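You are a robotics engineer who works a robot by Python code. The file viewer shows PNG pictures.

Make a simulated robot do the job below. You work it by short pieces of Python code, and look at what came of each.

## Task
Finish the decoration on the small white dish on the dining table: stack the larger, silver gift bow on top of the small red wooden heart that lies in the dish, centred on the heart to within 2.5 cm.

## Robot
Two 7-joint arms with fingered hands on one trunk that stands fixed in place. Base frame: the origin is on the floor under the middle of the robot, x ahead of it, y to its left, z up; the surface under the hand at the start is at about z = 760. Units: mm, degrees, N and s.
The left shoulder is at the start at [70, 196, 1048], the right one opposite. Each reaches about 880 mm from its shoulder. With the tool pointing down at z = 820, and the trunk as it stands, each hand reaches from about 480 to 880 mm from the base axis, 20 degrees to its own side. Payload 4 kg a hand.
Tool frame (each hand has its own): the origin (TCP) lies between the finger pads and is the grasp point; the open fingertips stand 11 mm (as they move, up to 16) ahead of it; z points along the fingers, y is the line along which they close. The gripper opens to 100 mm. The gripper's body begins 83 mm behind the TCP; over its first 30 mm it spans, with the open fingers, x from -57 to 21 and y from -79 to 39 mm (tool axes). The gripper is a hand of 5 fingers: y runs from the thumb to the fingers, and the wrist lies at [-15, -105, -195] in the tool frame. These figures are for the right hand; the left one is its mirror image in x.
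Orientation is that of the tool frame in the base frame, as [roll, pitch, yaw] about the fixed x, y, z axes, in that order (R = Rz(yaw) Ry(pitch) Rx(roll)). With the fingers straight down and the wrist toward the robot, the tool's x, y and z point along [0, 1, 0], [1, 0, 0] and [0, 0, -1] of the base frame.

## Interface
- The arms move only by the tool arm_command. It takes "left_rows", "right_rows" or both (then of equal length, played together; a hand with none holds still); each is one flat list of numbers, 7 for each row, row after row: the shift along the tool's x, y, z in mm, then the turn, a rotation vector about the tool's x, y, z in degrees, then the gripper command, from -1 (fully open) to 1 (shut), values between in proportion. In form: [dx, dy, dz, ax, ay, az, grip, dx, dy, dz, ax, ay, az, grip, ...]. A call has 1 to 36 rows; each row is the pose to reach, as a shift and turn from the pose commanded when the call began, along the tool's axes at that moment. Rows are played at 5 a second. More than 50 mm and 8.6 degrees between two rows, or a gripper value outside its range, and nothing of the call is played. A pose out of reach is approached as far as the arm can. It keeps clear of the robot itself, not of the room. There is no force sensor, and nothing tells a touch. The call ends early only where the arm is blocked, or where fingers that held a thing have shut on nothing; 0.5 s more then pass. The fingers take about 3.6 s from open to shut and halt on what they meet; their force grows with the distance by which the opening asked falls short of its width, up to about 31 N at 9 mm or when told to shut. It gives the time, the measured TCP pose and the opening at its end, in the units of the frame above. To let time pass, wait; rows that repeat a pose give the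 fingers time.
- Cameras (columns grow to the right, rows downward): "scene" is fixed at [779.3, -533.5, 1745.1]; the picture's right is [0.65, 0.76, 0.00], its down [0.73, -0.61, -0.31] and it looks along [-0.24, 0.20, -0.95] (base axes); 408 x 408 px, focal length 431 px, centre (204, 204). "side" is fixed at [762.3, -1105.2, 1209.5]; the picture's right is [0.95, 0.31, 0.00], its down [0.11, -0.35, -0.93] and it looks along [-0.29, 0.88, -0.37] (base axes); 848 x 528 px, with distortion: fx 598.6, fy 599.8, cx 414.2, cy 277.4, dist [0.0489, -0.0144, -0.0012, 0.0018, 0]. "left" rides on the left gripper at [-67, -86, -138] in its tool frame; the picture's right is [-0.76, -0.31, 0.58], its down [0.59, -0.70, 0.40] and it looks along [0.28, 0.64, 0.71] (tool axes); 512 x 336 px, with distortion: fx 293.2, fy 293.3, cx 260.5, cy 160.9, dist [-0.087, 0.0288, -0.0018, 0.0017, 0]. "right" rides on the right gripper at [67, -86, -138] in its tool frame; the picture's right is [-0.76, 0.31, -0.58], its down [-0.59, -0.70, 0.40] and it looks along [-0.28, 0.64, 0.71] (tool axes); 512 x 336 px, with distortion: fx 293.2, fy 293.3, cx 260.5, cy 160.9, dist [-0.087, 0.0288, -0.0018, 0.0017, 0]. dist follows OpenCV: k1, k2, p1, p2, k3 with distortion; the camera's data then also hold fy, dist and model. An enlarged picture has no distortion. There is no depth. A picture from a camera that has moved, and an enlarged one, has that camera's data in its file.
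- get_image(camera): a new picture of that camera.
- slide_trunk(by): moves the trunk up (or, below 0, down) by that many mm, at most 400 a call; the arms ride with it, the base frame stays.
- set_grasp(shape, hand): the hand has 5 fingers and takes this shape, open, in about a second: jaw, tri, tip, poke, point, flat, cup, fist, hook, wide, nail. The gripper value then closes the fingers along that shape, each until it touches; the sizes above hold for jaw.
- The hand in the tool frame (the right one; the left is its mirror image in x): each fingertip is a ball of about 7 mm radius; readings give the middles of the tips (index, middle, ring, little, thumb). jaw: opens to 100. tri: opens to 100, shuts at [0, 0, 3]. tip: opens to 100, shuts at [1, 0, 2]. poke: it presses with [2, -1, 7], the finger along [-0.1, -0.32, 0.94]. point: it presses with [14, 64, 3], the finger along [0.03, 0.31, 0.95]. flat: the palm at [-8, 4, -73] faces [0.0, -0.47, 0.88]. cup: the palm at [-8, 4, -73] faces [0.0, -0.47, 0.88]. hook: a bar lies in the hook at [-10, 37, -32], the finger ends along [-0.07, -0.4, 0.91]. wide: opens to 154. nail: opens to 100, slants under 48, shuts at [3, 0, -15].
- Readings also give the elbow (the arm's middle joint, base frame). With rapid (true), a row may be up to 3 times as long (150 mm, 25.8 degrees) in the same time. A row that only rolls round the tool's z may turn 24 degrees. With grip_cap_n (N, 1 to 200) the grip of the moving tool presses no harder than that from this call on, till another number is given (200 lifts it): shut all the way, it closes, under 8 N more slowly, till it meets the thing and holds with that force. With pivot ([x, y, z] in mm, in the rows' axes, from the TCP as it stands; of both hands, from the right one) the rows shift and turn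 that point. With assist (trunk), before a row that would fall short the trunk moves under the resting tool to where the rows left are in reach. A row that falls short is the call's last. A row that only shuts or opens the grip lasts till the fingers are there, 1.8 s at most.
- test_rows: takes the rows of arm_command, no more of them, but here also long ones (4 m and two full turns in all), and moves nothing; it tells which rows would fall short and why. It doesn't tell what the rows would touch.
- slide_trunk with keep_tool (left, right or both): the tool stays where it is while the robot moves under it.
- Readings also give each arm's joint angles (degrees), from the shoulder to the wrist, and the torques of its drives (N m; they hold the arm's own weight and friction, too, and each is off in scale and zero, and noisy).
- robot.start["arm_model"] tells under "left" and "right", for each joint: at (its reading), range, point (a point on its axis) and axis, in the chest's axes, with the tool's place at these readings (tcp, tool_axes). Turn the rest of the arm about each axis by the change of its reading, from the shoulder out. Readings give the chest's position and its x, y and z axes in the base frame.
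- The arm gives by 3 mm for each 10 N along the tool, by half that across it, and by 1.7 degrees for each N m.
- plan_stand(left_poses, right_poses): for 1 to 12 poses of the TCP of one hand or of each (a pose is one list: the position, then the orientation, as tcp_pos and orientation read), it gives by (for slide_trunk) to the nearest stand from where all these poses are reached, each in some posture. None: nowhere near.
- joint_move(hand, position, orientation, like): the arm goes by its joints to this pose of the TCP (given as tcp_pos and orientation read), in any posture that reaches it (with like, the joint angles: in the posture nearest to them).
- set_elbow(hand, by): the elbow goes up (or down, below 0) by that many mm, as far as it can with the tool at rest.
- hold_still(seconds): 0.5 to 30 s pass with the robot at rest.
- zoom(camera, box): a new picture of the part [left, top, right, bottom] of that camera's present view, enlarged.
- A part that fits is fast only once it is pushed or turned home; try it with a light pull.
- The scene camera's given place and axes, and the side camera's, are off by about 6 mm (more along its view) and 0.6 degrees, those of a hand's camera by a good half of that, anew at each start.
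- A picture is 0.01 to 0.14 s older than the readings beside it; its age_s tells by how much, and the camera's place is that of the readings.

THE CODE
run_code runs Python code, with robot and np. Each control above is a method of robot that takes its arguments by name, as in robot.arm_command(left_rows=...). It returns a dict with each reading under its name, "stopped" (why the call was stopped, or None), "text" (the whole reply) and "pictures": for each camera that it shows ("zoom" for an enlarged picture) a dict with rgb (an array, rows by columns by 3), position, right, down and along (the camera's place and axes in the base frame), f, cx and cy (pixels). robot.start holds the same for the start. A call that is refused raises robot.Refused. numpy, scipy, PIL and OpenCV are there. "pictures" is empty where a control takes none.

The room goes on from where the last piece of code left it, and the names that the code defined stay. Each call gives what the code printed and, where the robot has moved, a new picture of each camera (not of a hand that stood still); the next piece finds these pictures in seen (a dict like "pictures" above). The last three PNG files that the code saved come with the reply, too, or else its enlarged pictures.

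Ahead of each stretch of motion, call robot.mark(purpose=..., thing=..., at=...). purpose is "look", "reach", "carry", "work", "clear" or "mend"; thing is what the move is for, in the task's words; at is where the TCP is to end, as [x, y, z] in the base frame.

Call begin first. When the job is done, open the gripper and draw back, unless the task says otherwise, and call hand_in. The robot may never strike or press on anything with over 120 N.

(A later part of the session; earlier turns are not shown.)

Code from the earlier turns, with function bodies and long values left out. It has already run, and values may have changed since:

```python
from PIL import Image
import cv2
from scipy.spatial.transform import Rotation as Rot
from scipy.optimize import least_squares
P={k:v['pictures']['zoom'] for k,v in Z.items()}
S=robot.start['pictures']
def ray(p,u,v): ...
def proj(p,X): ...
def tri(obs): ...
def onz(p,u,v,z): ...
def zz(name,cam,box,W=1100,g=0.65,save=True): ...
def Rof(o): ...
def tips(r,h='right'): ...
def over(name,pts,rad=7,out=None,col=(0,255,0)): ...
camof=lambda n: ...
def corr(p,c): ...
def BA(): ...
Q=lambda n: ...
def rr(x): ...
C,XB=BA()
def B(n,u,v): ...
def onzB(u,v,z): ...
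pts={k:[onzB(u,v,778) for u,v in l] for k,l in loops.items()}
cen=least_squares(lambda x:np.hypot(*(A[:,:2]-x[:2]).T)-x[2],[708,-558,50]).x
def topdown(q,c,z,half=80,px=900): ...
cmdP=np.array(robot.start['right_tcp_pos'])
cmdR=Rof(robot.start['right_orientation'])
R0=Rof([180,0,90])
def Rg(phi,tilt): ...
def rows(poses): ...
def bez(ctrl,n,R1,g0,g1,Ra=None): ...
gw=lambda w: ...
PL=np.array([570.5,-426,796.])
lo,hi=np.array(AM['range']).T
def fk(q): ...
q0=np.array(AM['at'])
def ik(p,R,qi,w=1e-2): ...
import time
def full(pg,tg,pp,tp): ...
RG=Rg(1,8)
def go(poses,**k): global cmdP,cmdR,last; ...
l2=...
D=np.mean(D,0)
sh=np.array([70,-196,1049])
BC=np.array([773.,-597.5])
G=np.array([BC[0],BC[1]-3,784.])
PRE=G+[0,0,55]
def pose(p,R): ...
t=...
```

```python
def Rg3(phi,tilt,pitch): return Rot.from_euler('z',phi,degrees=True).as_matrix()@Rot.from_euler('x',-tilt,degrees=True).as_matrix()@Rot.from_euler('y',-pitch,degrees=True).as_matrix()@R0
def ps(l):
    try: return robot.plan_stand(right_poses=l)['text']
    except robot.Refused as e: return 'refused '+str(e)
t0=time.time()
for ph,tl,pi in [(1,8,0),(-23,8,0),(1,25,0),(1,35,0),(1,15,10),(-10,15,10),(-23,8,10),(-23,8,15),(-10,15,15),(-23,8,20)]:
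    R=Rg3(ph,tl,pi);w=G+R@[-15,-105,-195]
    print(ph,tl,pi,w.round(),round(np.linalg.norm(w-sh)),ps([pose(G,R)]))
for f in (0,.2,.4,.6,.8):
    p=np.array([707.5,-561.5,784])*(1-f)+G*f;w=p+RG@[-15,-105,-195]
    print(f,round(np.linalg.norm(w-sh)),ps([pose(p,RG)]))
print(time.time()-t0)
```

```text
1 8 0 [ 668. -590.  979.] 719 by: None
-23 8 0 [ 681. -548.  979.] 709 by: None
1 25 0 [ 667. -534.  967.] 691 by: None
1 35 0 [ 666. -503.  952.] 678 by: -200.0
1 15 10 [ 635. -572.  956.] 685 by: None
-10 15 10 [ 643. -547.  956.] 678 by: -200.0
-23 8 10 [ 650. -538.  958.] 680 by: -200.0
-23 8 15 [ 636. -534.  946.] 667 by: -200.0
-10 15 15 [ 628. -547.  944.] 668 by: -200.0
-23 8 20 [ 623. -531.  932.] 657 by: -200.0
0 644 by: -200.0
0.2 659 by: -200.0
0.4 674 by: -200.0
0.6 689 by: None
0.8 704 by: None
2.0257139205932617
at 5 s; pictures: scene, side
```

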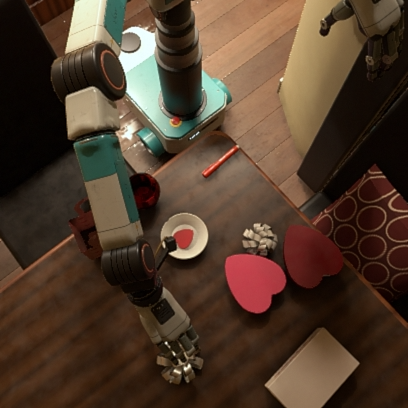

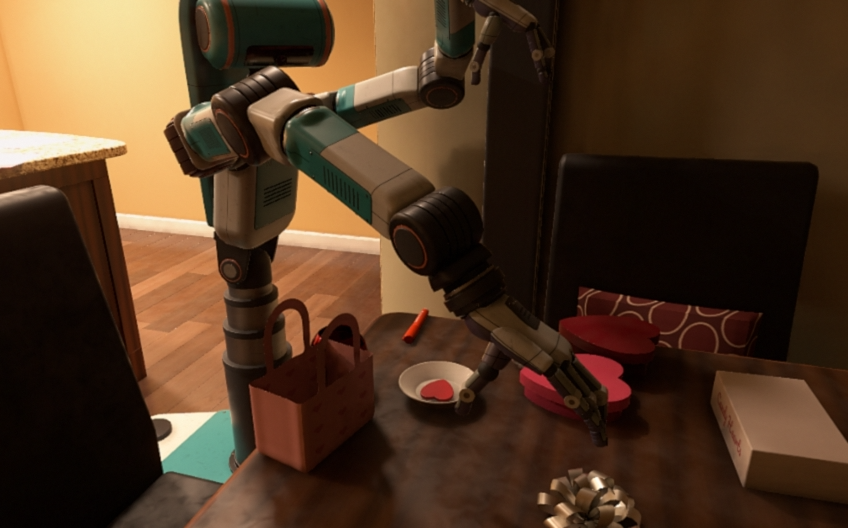

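```python
def psw(w,R): 
    s=ps([pose(np.array(w)-R@[-15,-105,-195],R)]);return s.split(':')[1].strip()
Rt=Rg3(-20,0,0)
for z in (780,880,980,1080):
    o=[];prev=None
    for x in range(520,700,4):
        s=psw([x,-520,z],Rt)
        if s!=prev: o.append((x,s));prev=s
        if s=='None':break
    print(z,o)
zz('sdC','side',[400,0,848,340],1300,.4);zz('scC','scene',[268,0,408,240],1000,.4)
p=robot.get_image(camera='left')['pictures']['left'];P['lC']=p
Image.fromarray((255*(p['rgb']/255)**.45).astype(np.uint8)).resize((1280,840),Image.LANCZOS).save('lC.png')
```

```text
780 [(520, '-200.0'), (680, 'None')]
880 [(520, '-100.0'), (528, '-200.0'), (680, 'None')]
980 [(520, '-100.0'), (528, '-200.0'), (664, 'None')]
1080 [(520, '-100.0'), (628, 'None')]
at 5 s; pictures: scene, side, sdC.png, scC.png, lC.png
```

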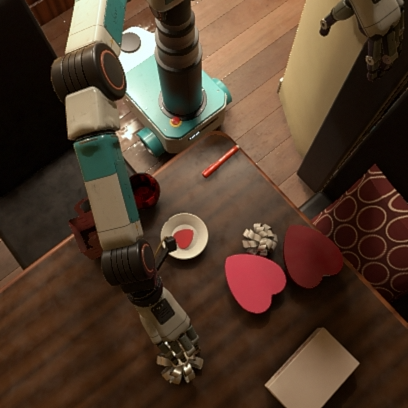

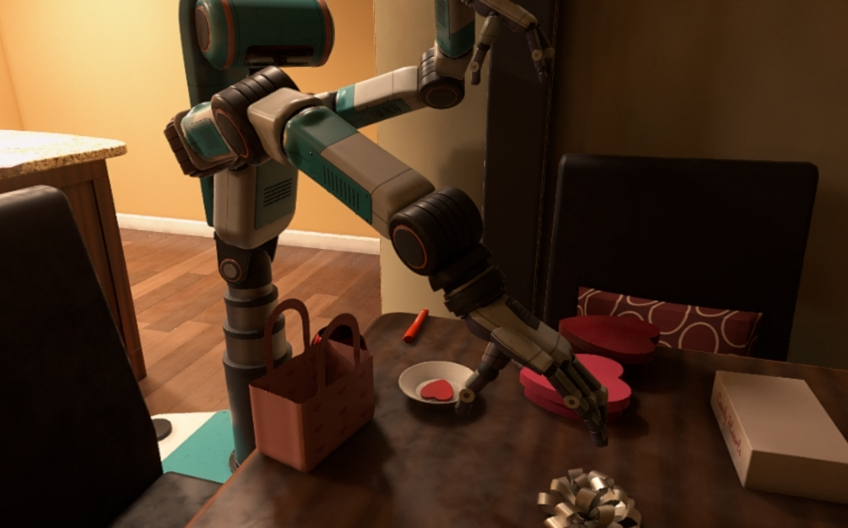

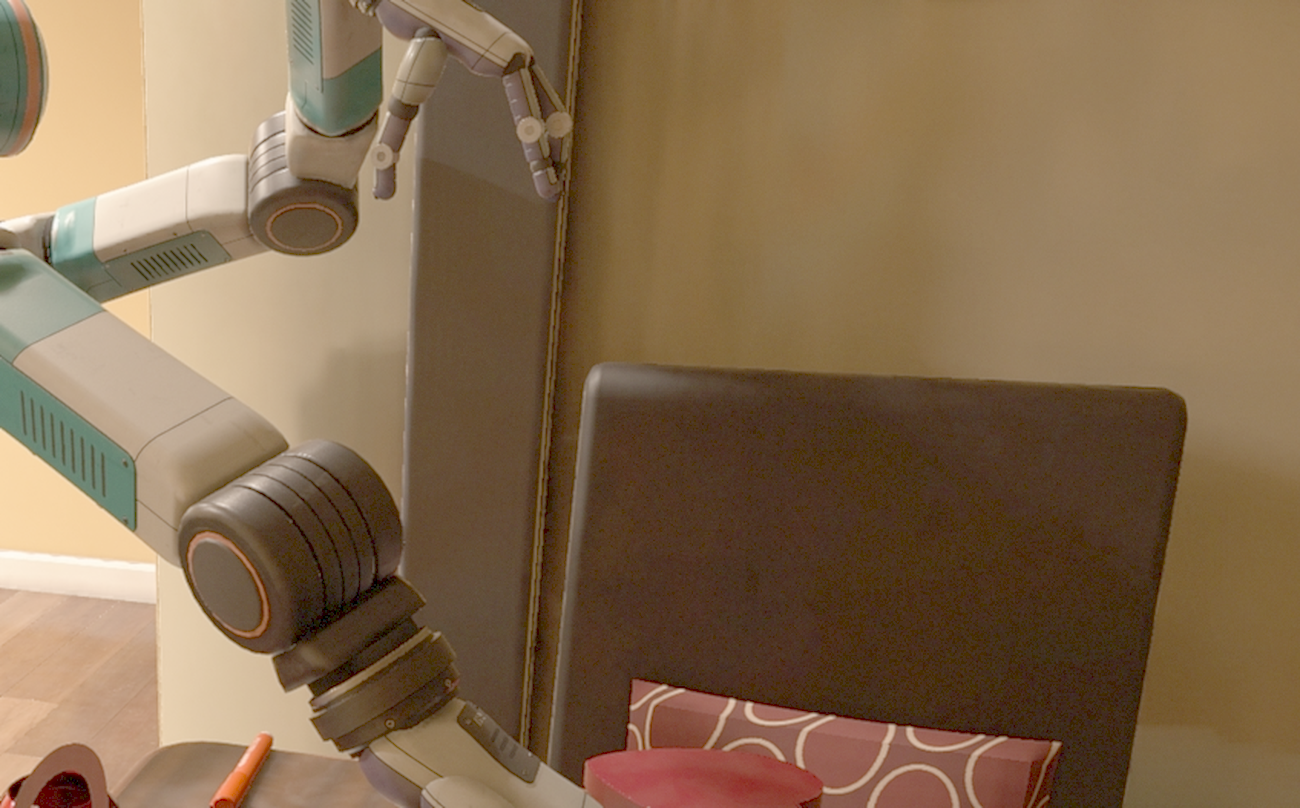

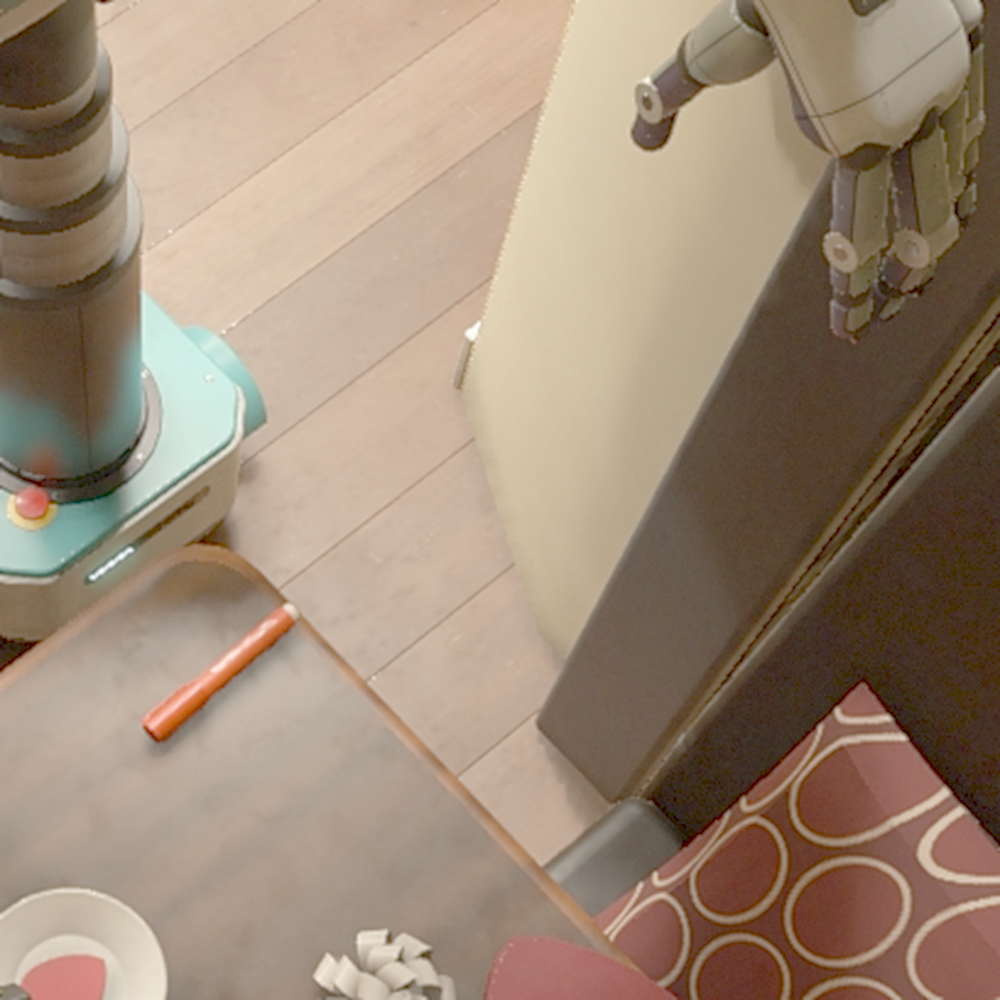

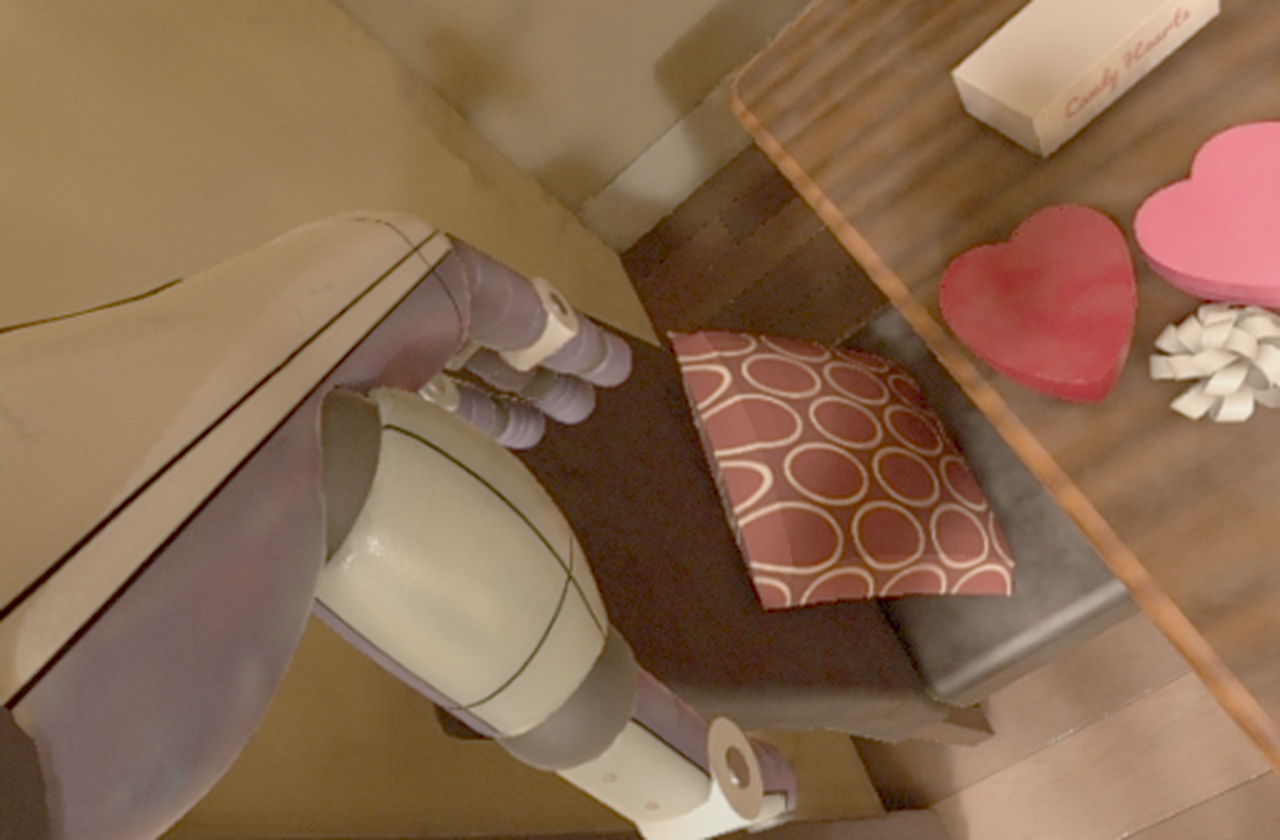

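```python
def bound(c,az,el):
    d=np.array([np.cos(np.radians(el))*np.cos(np.radians(az)),np.cos(np.radians(el))*np.sin(np.radians(az)),np.sin(np.radians(el))])
    R=Rg3(az,0,20);a,b=560,760;s0=None
    for i in range(9):
        m=(a+b)/2;s=psw(c+m*d,R)
        if s=='None': b=m
        else: a=m;s0=s
    return c+(a+b)/2*d,s0
BP=[bound(np.array([130,-196,840.]),az,el) for az,el in [(0,0),(-20,0),(-40,0),(-60,0),(-20,-10),(-20,-25),(-20,8),(-50,-20),(10,-15)]]
for p,s in BP: print(p.round(1),s)
A=np.array([p for p,s in BP if s=='-200.0'])
s=least_squares(lambda x:np.linalg.norm(A-[x[0],-196,x[1]],axis=1)-x[2],[130,840,640]);print(s.x,s.fun.round(1))
print('pillar',[onz(Q('scC'),u,v,0) for u,v in [(538,722),(612,800),(465,390),(560,670)]])
s0=corr(S['scene'],C['scene']);r0=corr(S['right'],C['right']);d0=corr(S['side'],C['side'])
print('handle2',tri([(Q('sd_bag'),268,50),(r0,225,205)]),'handle1',tri([(Q('sd_bag'),412,88),(r0,262,158)]))
print('bag corners',tri([(Q('sd_bag'),158,270),(r0,203,284)]),tri([(Q('sd_bag'),290,326),(r0,267,233)]),tri([(Q('sd_bag'),366,157),(r0,132,212)]))
print('glass top',tri([(Q('sd_bag'),395,140),(r0,107,176),(s0,141,188)]))
```

```text
[ 770.3 -196.   840. ] -200.0
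[ 731.3 -414.9  840. ] -200.0
[ 618.7 -606.1  840. ] -200.0
[ 447.8 -746.4  840. ] -200.0
[ 721.4 -411.3  729. ] -200.0
[ 673.  -393.6  570.6] -200.0
[ 725.4 -412.7  929.1] -200.0
[ 513.9 -653.5  622.6] -200.0
[737.9 -88.8 674.6] -200.0
[139.34513615 842.82698173 630.9272608 ] [ 0.   0.2 -0.1  0.   0.  -0.1 -0.1  0.   0. ]
pillar [array([498.8, 227. ,   0. ]), array([610.6, 225.9,   0. ]), array([157.3, 439.6,   0. ]), array([470.7, 285.8,  -0. ])]
handle2 (array([ 421.1, -529.5,  930.7]), [1.9, 1.9]) handle1 (array([ 496.1, -544.2,  928.9]), [0.9, 0.9])
bag corners (array([ 380.6, -575.6,  836.2]), [0.5, 0.5]) (array([ 470.8, -620.7,  852.6]), [1.6, 1.6]) (array([ 417. , -463.1,  838.6]), [12.3, 12.3])
glass top (array([ 429.2, -428.7,  835.2]), [3.1, 3.7, 4.7])
at 5 s; pictures: scene, side
```

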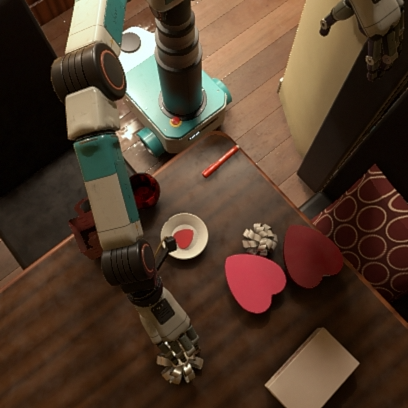

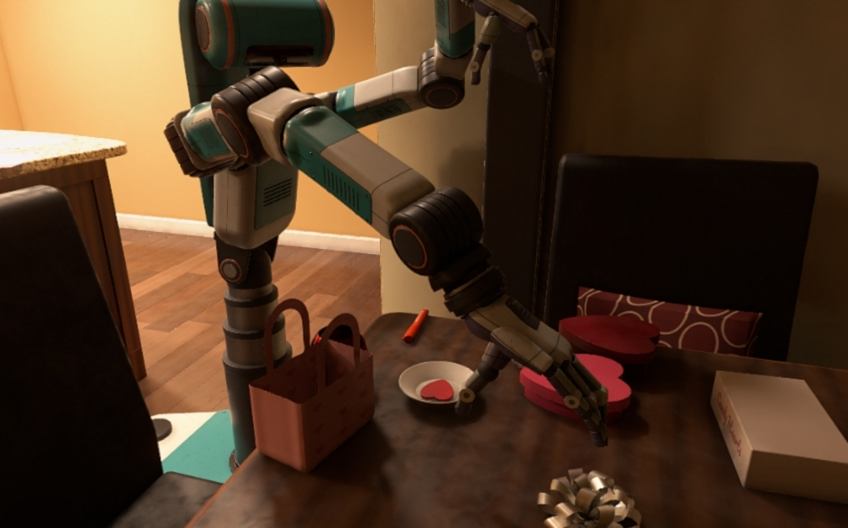

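```python
def chest(by):
    th=np.radians(9.6-by*0.0695)
    return np.array([305*np.sin(th),0,1052+by*1.007]),Rot.from_euler('y',th).as_matrix()
def rod(a,t):
    K=np.array([[0,-a[2],a[1]],[a[2],0,-a[0]],[-a[1],a[0],0]]);return np.eye(3)+np.sin(t)*K+(1-np.cos(t))*K@K
def FK(h,q,ch):
    M=robot.start['arm_model'][h];c,A=ch;R=np.eye(3);t=np.zeros(3);pts=[];ax=[]
    for i in range(7):
        p=np.array(M['point'][i]);a=np.array(M['axis'][i]);a=a/np.linalg.norm(a)
        pts.append(c+A@(R@p+t));ax.append(A@R@a)
        Ri=rod(a,np.radians(q[i]-M['at'][i]));t=R@(p-Ri@p)+t;R=R@Ri
    return c+A@(R@M['tcp']+t),A@R@np.array(M['tool_axes']).T,np.array(pts),np.array(ax)
def IK(h,p,R,qi,ch,w=1e-2):
    def r(q):
        a,b,_,_=FK(h,q,ch);return np.r_[a-p,3*np.degrees(Rot.from_matrix(b.T@R).as_rotvec()),w*(q-qi)]
    s=least_squares(r,np.clip(qi,lo+.01,hi-.01),bounds=(lo,hi),max_nfev=60);return s.x,np.linalg.norm(s.fun[:6])
print(FK('right',q0,chest(-200))[2][1])
pl=np.array(last['left_tcp_pos']);Rl=Rof(last['left_orientation'])
for mode in ('keep','ride'):
    q=np.array(last['left_joint angles'])
    for by in range(0,-201,-25):
        q,e=IK('left',pl+[0,0,by*(mode=='ride')],Rl,q,chest(by));el=FK('left',q,chest(by))[2][3]
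        print(mode,by,q.round(),round(e,1),el.round(),round(np.hypot(el[0]-499,el[1]-227)))
HP=np.array([[421,-530,931],[496,-544,929],[428,-503,915],[503,-517,913],[490,-572,913]])
def segd(a,b,p):
    t=np.clip((p-a)@(b-a)/((b-a)@(b-a)),0,1);return np.linalg.norm(a+t*(b-a)-p)
def sim(by,og,op,verbose=True):
    q=np.array(last['right_joint angles']);Ra=Rg3(*og);Rb=Rg3(*op)
    for b in np.linspace(0,by,5): q,e=IK('right',cmdP,cmdR,q,chest(b))
    print('== by',by,og,op,q.round(),round(e,1))
    pth=bez([cmdP,PRE],4,Ra,0,0)+[(G,Ra,0)]+bez([G+[0,0,25],G+[0,0,70],PL+[0,0,75],PL+[0,0,30]],8,Rb,-1,-1,Ra)+[(PL,Rb,0),(PL+[0,0,60],Rb,0),(PL+[0,0,130],Rb,0)]
    for i,(p,R,_) in enumerate(pth):
        q,e=IK('right',p,R,q,chest(by));J=FK('right',q,chest(by))[2]
        if i in (3,4,8,13,15) or e>1: print(i,p.round(),q.round(),round(e,1),'elb',J[3].round(),'wr',J[5].round(),'clr',round(min(segd(J[3],J[5],h) for h in HP)))
for by,og,op in [(-150,(1,25,2),(25,25,2)),(-120,(1,28,2),(25,28,2)),(-180,(-4,20,2),(15,20,2))]: sim(by,og,op)
```

```text
[ 139.62076219 -196.          843.09951118]
keep 0 [ 112.    2.  -52.   74.   53. -115.   55.] 0.0 [ 401.  184. 1143.] 107
keep -25 [ 118.    2.  -53.   72.   57. -115.   56.] 0.0 [ 402.  183. 1142.] 106
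keep -50 [ 125.    2.  -54.   68.   60. -115.   55.] 0.0 [ 401.  181. 1140.] 108
keep -75 [ 131.    1.  -55.   65.   63. -115.   54.] 0.0 [ 399.  177. 1136.] 112
keep -100 [ 136.   -0.  -56.   60.   65. -115.   53.] 0.0 [ 394.  171. 1132.] 119
keep -125 [ 142.   -1.  -57.   55.   67. -115.   50.] 0.0 [ 388.  162. 1126.] 128
keep -150 [ 148.   -3.  -57.   48.   68. -115.   47.] 0.0 [ 380.  150. 1119.] 142
keep -175 [ 155.   -6.  -57.   40.   67. -115.   43.] 0.0 [ 368.  133. 1111.] 162
keep -200 [ 162.  -11.  -57.   26.   67. -114.   36.] 0.0 [ 346.  105. 1103.] 196
ride 0 [ 112.    2.  -52.   74.   53. -115.   55.] 0.0 [ 401.  184. 1143.] 107
ride -25 [ 115.    3.  -53.   76.   56. -115.   58.] 0.0 [ 409.  190. 1123.] 97
ride -50 [ 118.    4.  -55.   78.   58. -115.   60.] 0.0 [ 416.  196. 1102.] 88
ride -75 [ 120.    5.  -56.   80.   61. -115.   62.] 0.0 [ 424.  201. 1081.] 80
ride -100 [ 123.    6.  -57.   82.   63. -115.   64.] 0.0 [ 431.  206. 1060.] 72
ride -125 [ 126.    7.  -58.   83.   65. -115.   66.] 0.0 [ 437.  210. 1039.] 64
ride -150 [ 128.    7.  -59.   85.   67. -115.   67.] 0.0 [ 444.  214. 1018.] 57
ride -175 [ 131.    8.  -60.   86.   69. -115.   69.] 0.0 [450. 218. 997.] 50
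ride -200 [ 134.    8.  -61.   88.   71. -115.   71.] 0.0 [457. 221. 976.] 43
== by -150 (1, 25, 2) (25, 25, 2) [-21. 141.  -4.  56. -13.  41. 145.] 0.0
3 [ 773. -600.  839.] [-37. 147.  -1.  35. -16.  38. 143.] 0.0 elb [ 380. -383. 1026.] wr [ 660. -535. 1018.] clr 124
4 [ 773. -600.  784.] [-39. 146.  -1.  41. -16.  30. 144.] 0.0 elb [ 382. -388. 1015.] wr [ 660. -535.  963.] clr 93
8 [ 673. -514.  851.] [ -4. 147. -12.  85. -28.  19. 145.] 0.0 elb [ 264. -388. 1143.] wr [ 549. -474. 1031.] clr 133
13 [ 570. -426.  796.] [ 12. 147. -21. 118. -65.   3. 172.] 0.2 elb [ 190. -392. 1170.] wr [ 441. -413.  976.] clr 110
15 [ 570. -426.  926.] [ 26. 140.  -8. 108. -53.  33. 158.] 0.0 elb [ 126. -422. 1155.] wr [ 441. -412. 1105.] clr 211
== by -120 (1, 28, 2) (25, 28, 2) [-27. 141.  -2.  55. -12.  38. 145.] 0.0
3 [ 773. -600.  839.] [-42. 147.   2.  37. -23.  33. 147.] 0.0 elb [ 377. -382. 1044.] wr [ 660. -526. 1015.] clr 131
4 [ 773. -600.  784.] [-45. 146.   1.  41. -23.  26. 148.] 0.0 elb [ 382. -385. 1026.] wr [ 660. -526.  960.] clr 98
8 [ 673. -514.  851.] [-10. 147. -11.  87. -40.  13. 156.] 0.0 elb [ 270. -388. 1164.] wr [ 547. -465. 1027.] clr 133
10 [ 598. -450.  848.] [  6. 147. -16. 109. -63.   8. 172.] 2.2 elb [ 201. -390. 1196.] wr [ 467. -422. 1025.] clr 142
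11 [ 575. -430.  836.] [  9. 147. -19. 115. -65.   5. 172.] 5.5 elb [ 186. -391. 1200.] wr [ 444. -413. 1015.] clr 136
12 [ 570. -426.  826.] [  8. 147. -19. 116. -66.   3. 172.] 6.6 elb [ 188. -391. 1199.] wr [ 440. -413. 1005.] clr 128
13 [ 570. -426.  796.] [  4. 147. -20. 119.   7.  -7.  99.] 0.1 elb [ 208. -391. 1193.] wr [ 437. -404.  972.] clr 114
15 [ 570. -426.  926.] [ 22. 130.  -3. 111. 104. -37.  -6.] 0.0 elb [ 127. -462. 1145.] wr [ 437. -404. 1102.] clr 212
== by -180 (-4, 20, 2) (15, 20, 2) [-15. 142.  -5.  56. -13.  44. 146.] 0.0
3 [ 773. -600.  839.] [-35. 147.   0.  29. -16.  47. 148.] 0.0 elb [ 390. -383.  996.] wr [ 665. -542. 1024.] clr 114
4 [ 773. -600.  784.] [-35. 146.  -1.  39. -17.  37. 150.] 0.0 elb [ 387. -389.  994.] wr [ 665. -542.  969.] clr 88
8 [ 673. -514.  851.] [  1. 147. -11.  83. -33.  27. 158.] 0.0 elb [ 262. -388. 1119.] wr [ 557. -474. 1036.] clr 141
12 [ 570. -426.  826.] [ 22. 147. -17. 115. -54.  18. 172.] 1.1 elb [ 162. -390. 1147.] wr [ 449. -407. 1011.] clr 137
13 [ 570. -426.  796.] [ 19. 147. -19. 116. -54.  13. 172.] 4.3 elb [ 177. -391. 1144.] wr [ 450. -412.  982.] clr 116
15 [ 570. -426.  926.] [ 28. 146.  -9. 105. -45.  37. 164.] 0.0 elb [ 133. -392. 1147.] wr [ 449. -405. 1111.] clr 220
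at 5 s; pictures: none, as the robot has not moved
```

```python
robot.mark(purpose='reach',thing='larger, silver gift bow',at=G.tolist())
r=robot.slide_trunk(by=-155,keep_tool='both');last=r;print(r['stopped']);print(r['text'])
```

```text
None
time_s: 7.9
left_tcp_pos: [586.5, -59.4, 1155.3]
left_orientation: [-180.0, 0.1, 90.1]
left_width: 99.7
left_shape: jaw
left_fingertips: [[-6.1, 55.5, -0.1], [11.4, 56.2, 4.4], [27.9, 58.3, -0.2], [42.6, 53.6, -20.7], [0.3, -57.1, 3.4]]
left_joint angles: [149.1, -4.4, -55.9, 45.9, 66.3, -115.2, 45.6]
left_joint torques: [15.0, 5.79, 3.33, -0.85, -0.4, 0.26, 0.17]
left_elbow: [375.3, 144.9, 1119.3]
right_tcp_pos: [706.2, -561.6, 841.4]
right_orientation: [180.0, 8.3, 90.8]
right_width: 124.0
right_shape: wide
right_fingertips: [[5.4, 67.9, -6.5], [-10.9, 68.8, -2.8], [-27.5, 70.1, -7.3], [-42.6, 65.0, -29.4], [-1.0, -69.1, -3.2]]
right_joint angles: [-20.0, 140.4, -1.0, 54.7, -17.3, 42.4, 147.7]
right_joint torques: [14.81, 9.47, 4.07, -6.87, 0.31, -0.83, 0.01]
right_elbow: [314.3, -414.7, 1074.0]
trunk travel left (down, up): [-93.0, 653.0]
chest position: [103.4, -0.1, 895.8]
chest axes: [[0.9391, 0.0, -0.3436], [0.0, 1.0, 0.0], [0.3436, 0.0, 0.9391]]
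at 8 s; pictures: scene, side
```

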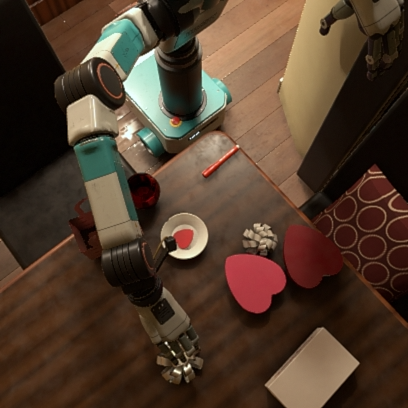

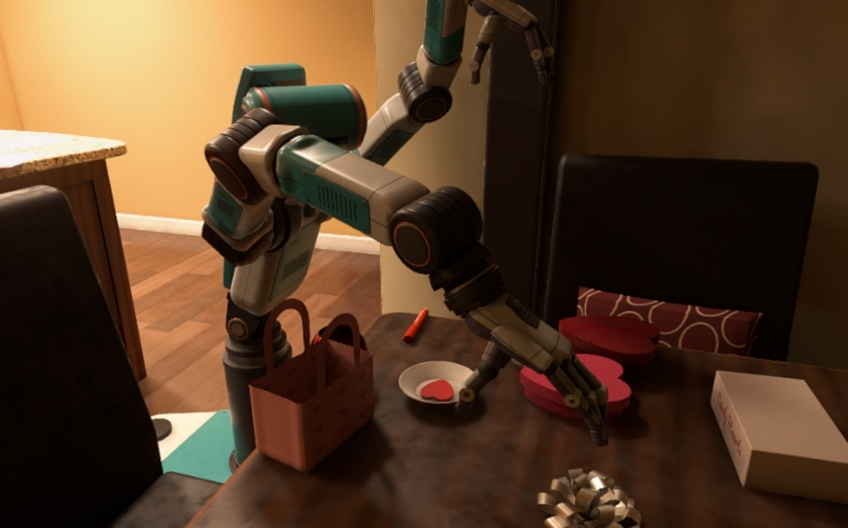

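```python
t=robot.test_rows(right_rows=[0,0,0,0,0,0,gw(124)]);print(t['text'])
print((cmdP+np.array(last['right_fingertips'])@cmdR.T).round(1).tolist());print(tips(last).round(1).tolist())
PRE=G+[0,0,42]
def full(og,op):
    Ra=Rg3(*og);Rb=Rg3(*op)
    a=bez([cmdP,G+[0,0,62],PRE],8,Ra,-1,-1)+[(G+[0,0,20],Ra,-1),(G,Ra,-1),(G+[0,0,20],Ra,-1)]
    b=bez([G+[0,0,20],G+[0,0,60],PL+[0,0,70],PL+[0,0,30]],12,Rb,-1,-1,Ra)+[(PL,Rb,-1)]+[(PL+[0,0,z],Rb,-1) for z in (30,70,110,150)]
    return a+b
for og,op in [((1,25,2),(31,25,2)),((1,22,2),(29,22,2)),((1,20,2),(27,20,2)),((1,22,2),(22,22,2)),((1,25,0),(31,25,0))]:
    t=robot.test_rows(right_rows=rows(full(og,op)));print(og,op,t['text'].split('\n')[0][:200])
J=np.array(robot.start['right_fingertips'])
print((J@Rg3(1,23,2).T).round(1))
```

```text
every row is in reach
right fingertips at the last pose, as now bent (base frame): [[774.0, -554.0, 847.0], [776.0, -571.0, 845.0], [777.0, -587.0, 851.0], [772.0, -600.0, 875.0], [637.0, -564.0, 844.0]]
[[775.3, -554.1, 844.7], [776.5, -570.7, 843.3], [778.0, -586.5, 850.1], [773.2, -598.5, 874.0], [638.4, -563.3, 842.3]]
[[774.0, -554.4, 847.1], [775.1, -571.0, 845.7], [776.7, -586.8, 852.6], [771.7, -598.6, 876.6], [637.1, -563.1, 844.7]]
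(1, 25, 2) (31, 25, 2) every row is in reach
(1, 22, 2) (29, 22, 2) every row is in reach
(1, 20, 2) (27, 20, 2) every row is in reach
(1, 22, 2) (22, 22, 2) every row is in reach
(1, 25, 0) (31, 25, 0) every row is in reach
[[ 55.6   6.7  -0.8]
 [ 57.4 -10.    2.3]
 [ 57.9 -24.1  13.3]
 [ 52.  -29.2  36.7]
 [-57.4  -3.3  -4.7]]
at 8 s; pictures: scene, side
```

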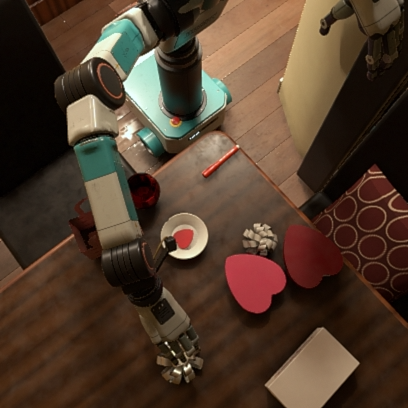

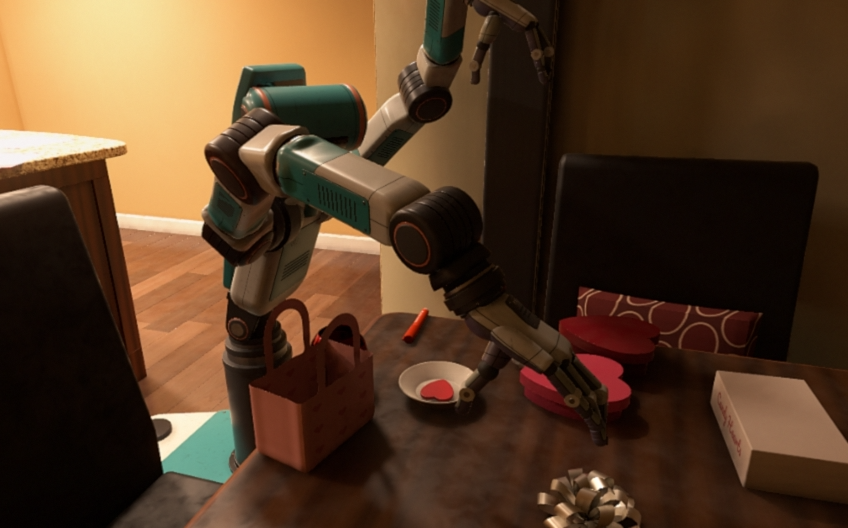

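```python
cmdP=np.array([706.6,-561.8,840.5])
RG=Rg3(-1.5,22,1);G=np.array([772.5,-600.,785.]);PRE=G+[0,0,38]
robot.mark(purpose='reach',thing='larger, silver gift bow',at=G.tolist())
r=go(bez([cmdP,G+[0,0,62],PRE],7,RG,gw(124),gw(124)))
def pred(name,extra):
    p=Q(name);a=P[name]['rgb'].copy()
    for X,rad,col in extra:
        u,v=proj(p,X)[0];d=(X-p['position'])@p['along']
        cv2.circle(a,(int(round(u)),int(round(v))),max(3,int(round(rad*p['f']/d))),col,2,cv2.LINE_AA)
    Image.fromarray(a).save(name+'.png')
zz('r3','right',[120,120,400,336],1200,save=False);zz('sd3','side',[480,385,710,528],1200,save=False)
F=[np.array(x) for x in [(724.9,-609.7,779.5),(722.5,-592.3,778.2),(821.2,-596.9,783.7),(819.3,-613.8,785.1),(806.1,-559.6,776.8),(817.5,-573.2,776.6)]]
E=[(x,1,(0,255,255)) for x in F]+[(x,7,(0,255,0)) for x in tips(r)]
pred('r3',E);pred('sd3',E)
```

```text
None
time_s: 9.7
right_tcp_pos: [772.2, -601.0, 823.3]
right_orientation: [179.2, 22.0, 88.4]
right_width: 124.0
right_shape: wide
right_fingertips: [[5.4, 67.9, -6.5], [-10.9, 68.8, -2.8], [-27.5, 70.1, -7.3], [-42.6, 65.0, -29.4], [-1.0, -69.1, -3.2]]
right_joint angles: [-41.0, 146.8, 1.9, 29.3, -16.6, 43.1, 145.9]
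right_joint torques: [18.86, 4.92, 2.0, -7.69, 0.18, -0.97, 0.03]
right_elbow: [387.6, -382.6, 1000.3]
right joints allow a turn about the tool's z of: [10.0, 0.0]
trunk travel left (down, up): [-93.0, 653.0]
chest position: [103.8, -0.3, 895.7]
chest axes: [[0.9389, 0.0001, -0.3441], [0.0, 1.0, 0.0002], [0.3441, -0.0002, 0.9389]]
cmd [ 772.5 -600.   823. ] tips [[840.2, -595.1, 828.2], [840.7, -611.6, 830.9], [841.5, -625.3, 841.3], [836.0, -630.9, 867.4], [703.1, -599.2, 825.7]]
at 10 s; pictures: scene, right, side, r3.png, sd3.png
```

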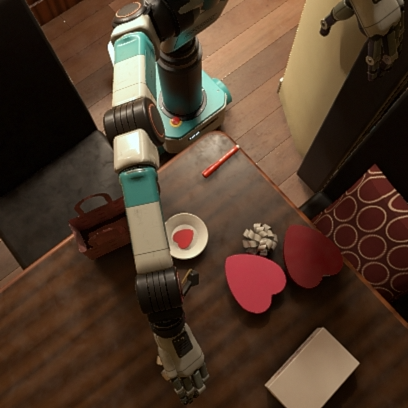

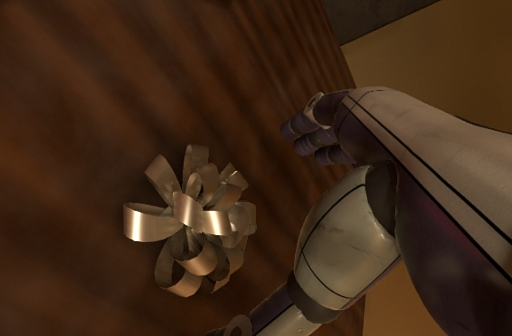

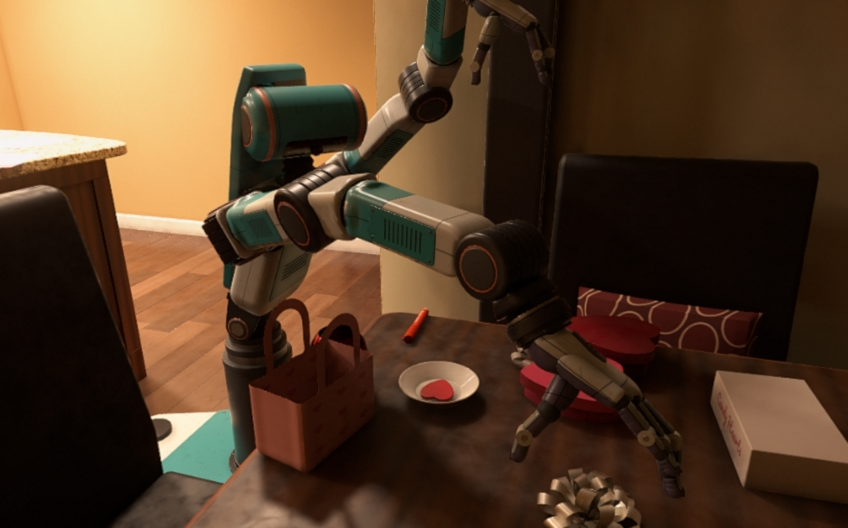

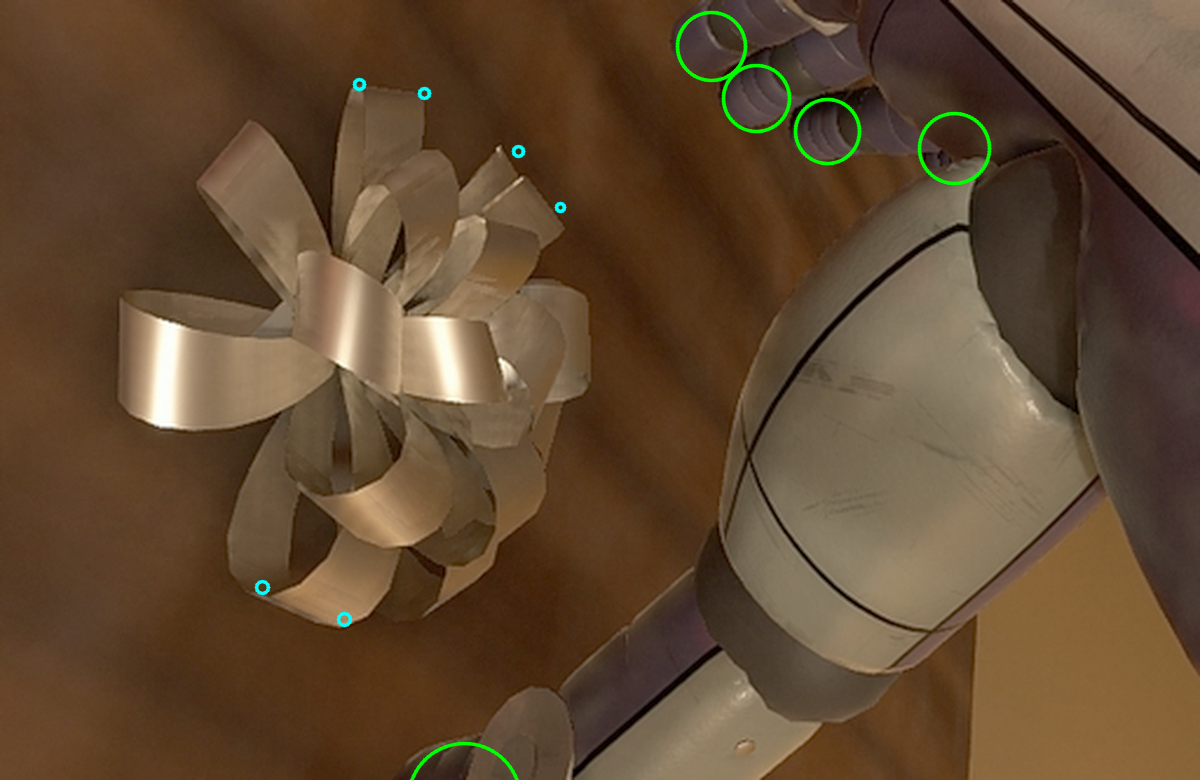

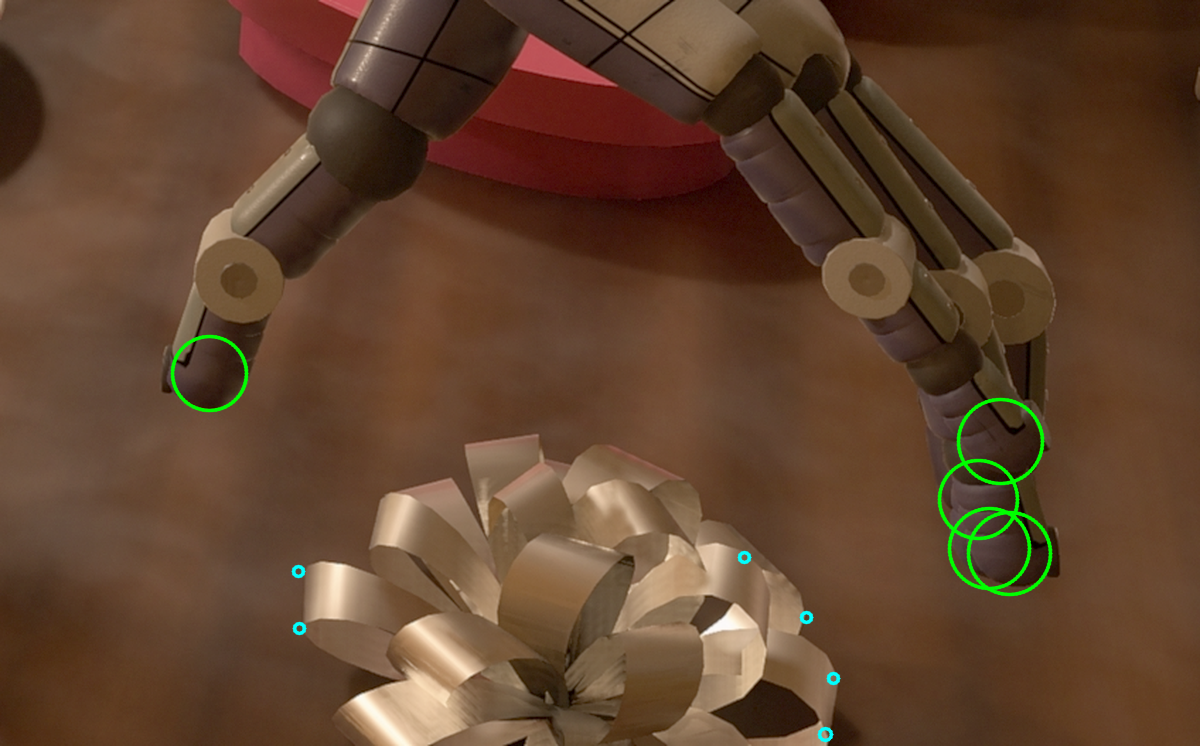

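```python
G=np.array([773.5,-599.3,783.7])
robot.mark(purpose='reach',thing='larger, silver gift bow',at=G.tolist())
r=go(bez([cmdP,G],5,RG,gw(124),gw(118))+[(G,RG,gw(80))],grip_cap_n=6)
zz('r4','right',[150,90,430,336],1200,save=False);zz('sd4','side',[480,385,710,528],1200,save=False)
E=[(x,1,(0,255,255)) for x in F]+[(x,7,(0,255,0)) for x in tips(r)]
pred('r4',E);pred('sd4',E)
```

```text
None
time_s: 12.3
right_tcp_pos: [773.5, -599.6, 783.3]
right_orientation: [179.2, 22.0, 88.5]
right_width: 93.0
right_shape: wide
right_fingertips: [[5.5, 52.6, 1.5], [-11.1, 46.6, 4.3], [-28.2, 46.2, 0.4], [-42.9, 44.4, -17.2], [-0.1, -55.2, 3.5]]
right_joint angles: [-41.8, 146.2, 1.2, 34.7, -16.7, 36.8, 146.9]
right_joint torques: [17.76, 5.26, 1.79, -7.45, 0.13, -0.59, 0.08]
right_elbow: [388.9, -386.9, 995.3]
right joints allow a turn about the tool's z of: [10.0, -10.0]
trunk travel left (down, up): [-93.0, 653.0]
chest position: [103.7, -0.2, 895.7]
chest axes: [[0.9389, 0.0001, -0.3441], [0.0, 1.0, 0.0001], [0.3441, -0.0001, 0.9389]]
cmd [ 773.5 -599.3  783.7] tips [[826.2, -596.2, 780.5], [819.8, -612.5, 784.1], [819.0, -626.9, 794.1], [816.8, -633.8, 815.9], [718.3, -599.8, 779.4]]
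at 12 s; pictures: scene, right, side, r4.png, sd4.png
```

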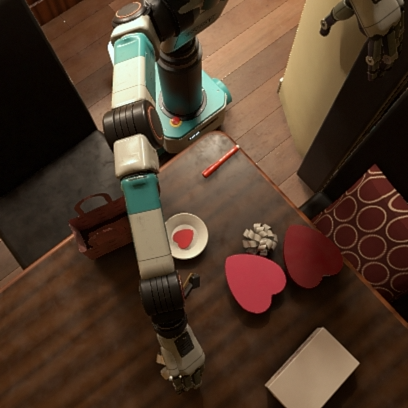

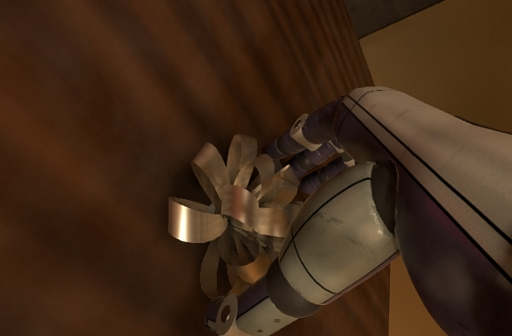

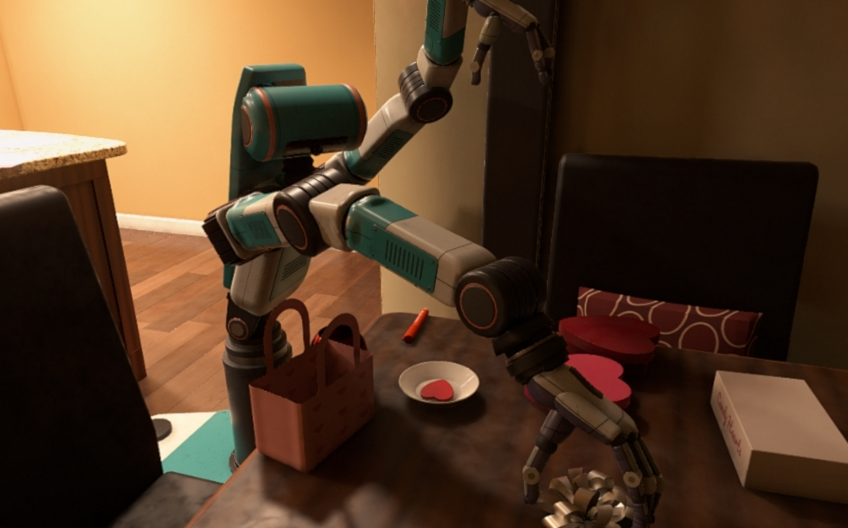

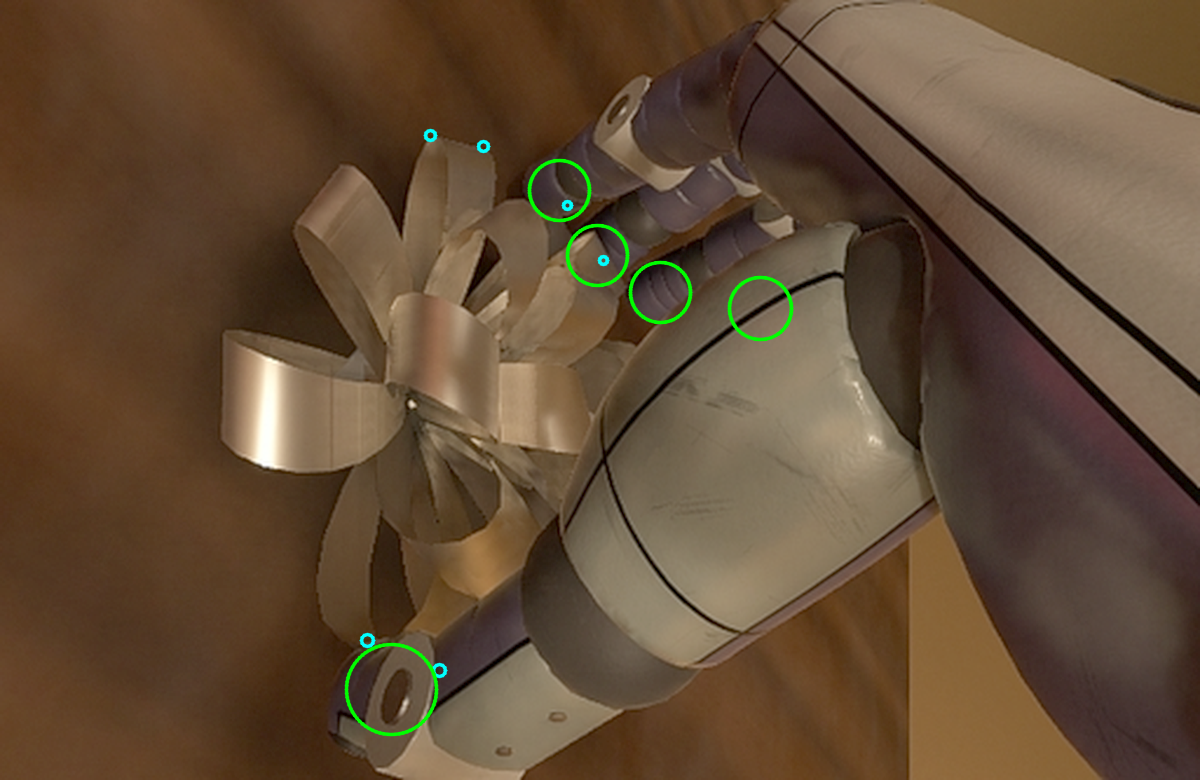

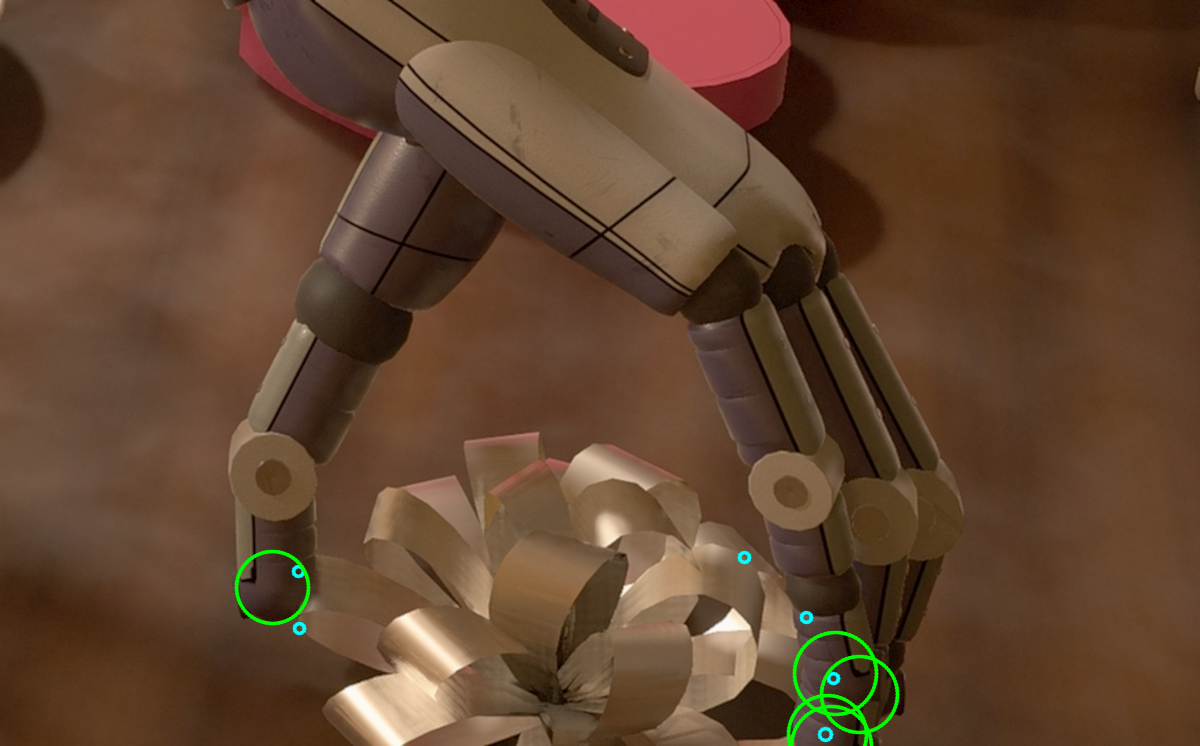

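```python
RP=Rg3(25,22,1)
off=np.array([772.3,-597.5,0])-np.array([773.5,-599.6,0])   # bow centre from TCP
HC=np.array([570.4,-422.,0])
PL=HC-RP@RG.T@off;PL[2]=783.7+11.5
print(PL)
robot.mark(purpose='carry',thing='larger, silver gift bow',at=PL.tolist())
g=gw(80);UP=G+[-10,8,36]
r=go(bez([cmdP,G+[0,0,22],UP],5,RG,g,g))
zz('r5','right',[150,90,430,336],1200);zz('sd5','side',[480,385,710,528],1200)
```

```text
[ 572.41093664 -423.34392478  795.2       ]
None
time_s: 13.7
right_tcp_pos: [763.7, -591.9, 819.7]
right_orientation: [179.1, 22.0, 88.6]
right_width: 91.8
right_shape: wide
right_fingertips: [[5.5, 52.6, 1.5], [-11.1, 46.6, 4.3], [-26.3, 44.3, -0.3], [-42.9, 44.4, -17.2], [-0.1, -55.2, 3.5]]
right_joint angles: [-35.0, 147.1, -1.9, 40.0, -18.0, 37.5, 148.5]
right_joint torques: [17.71, 6.08, 2.21, -7.85, 0.18, -0.75, 0.05]
right_elbow: [377.8, -383.9, 1031.3]
right joints allow a turn about the tool's z of: [0.0, -10.0]
trunk travel left (down, up): [-93.0, 653.0]
chest position: [103.7, -0.3, 895.7]
chest axes: [[0.939, 0.0001, -0.344], [0.0, 1.0, 0.0002], [0.344, -0.0001, 0.939]]
cmd [ 763.5 -591.3  819.7] tips [[816.4, -588.3, 817.0], [810.1, -604.7, 820.6], [807.4, -617.0, 830.5], [807.0, -626.0, 852.4], [708.5, -592.3, 815.7]]
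at 14 s; pictures: scene, right, side, r5.png, sd5.png
```

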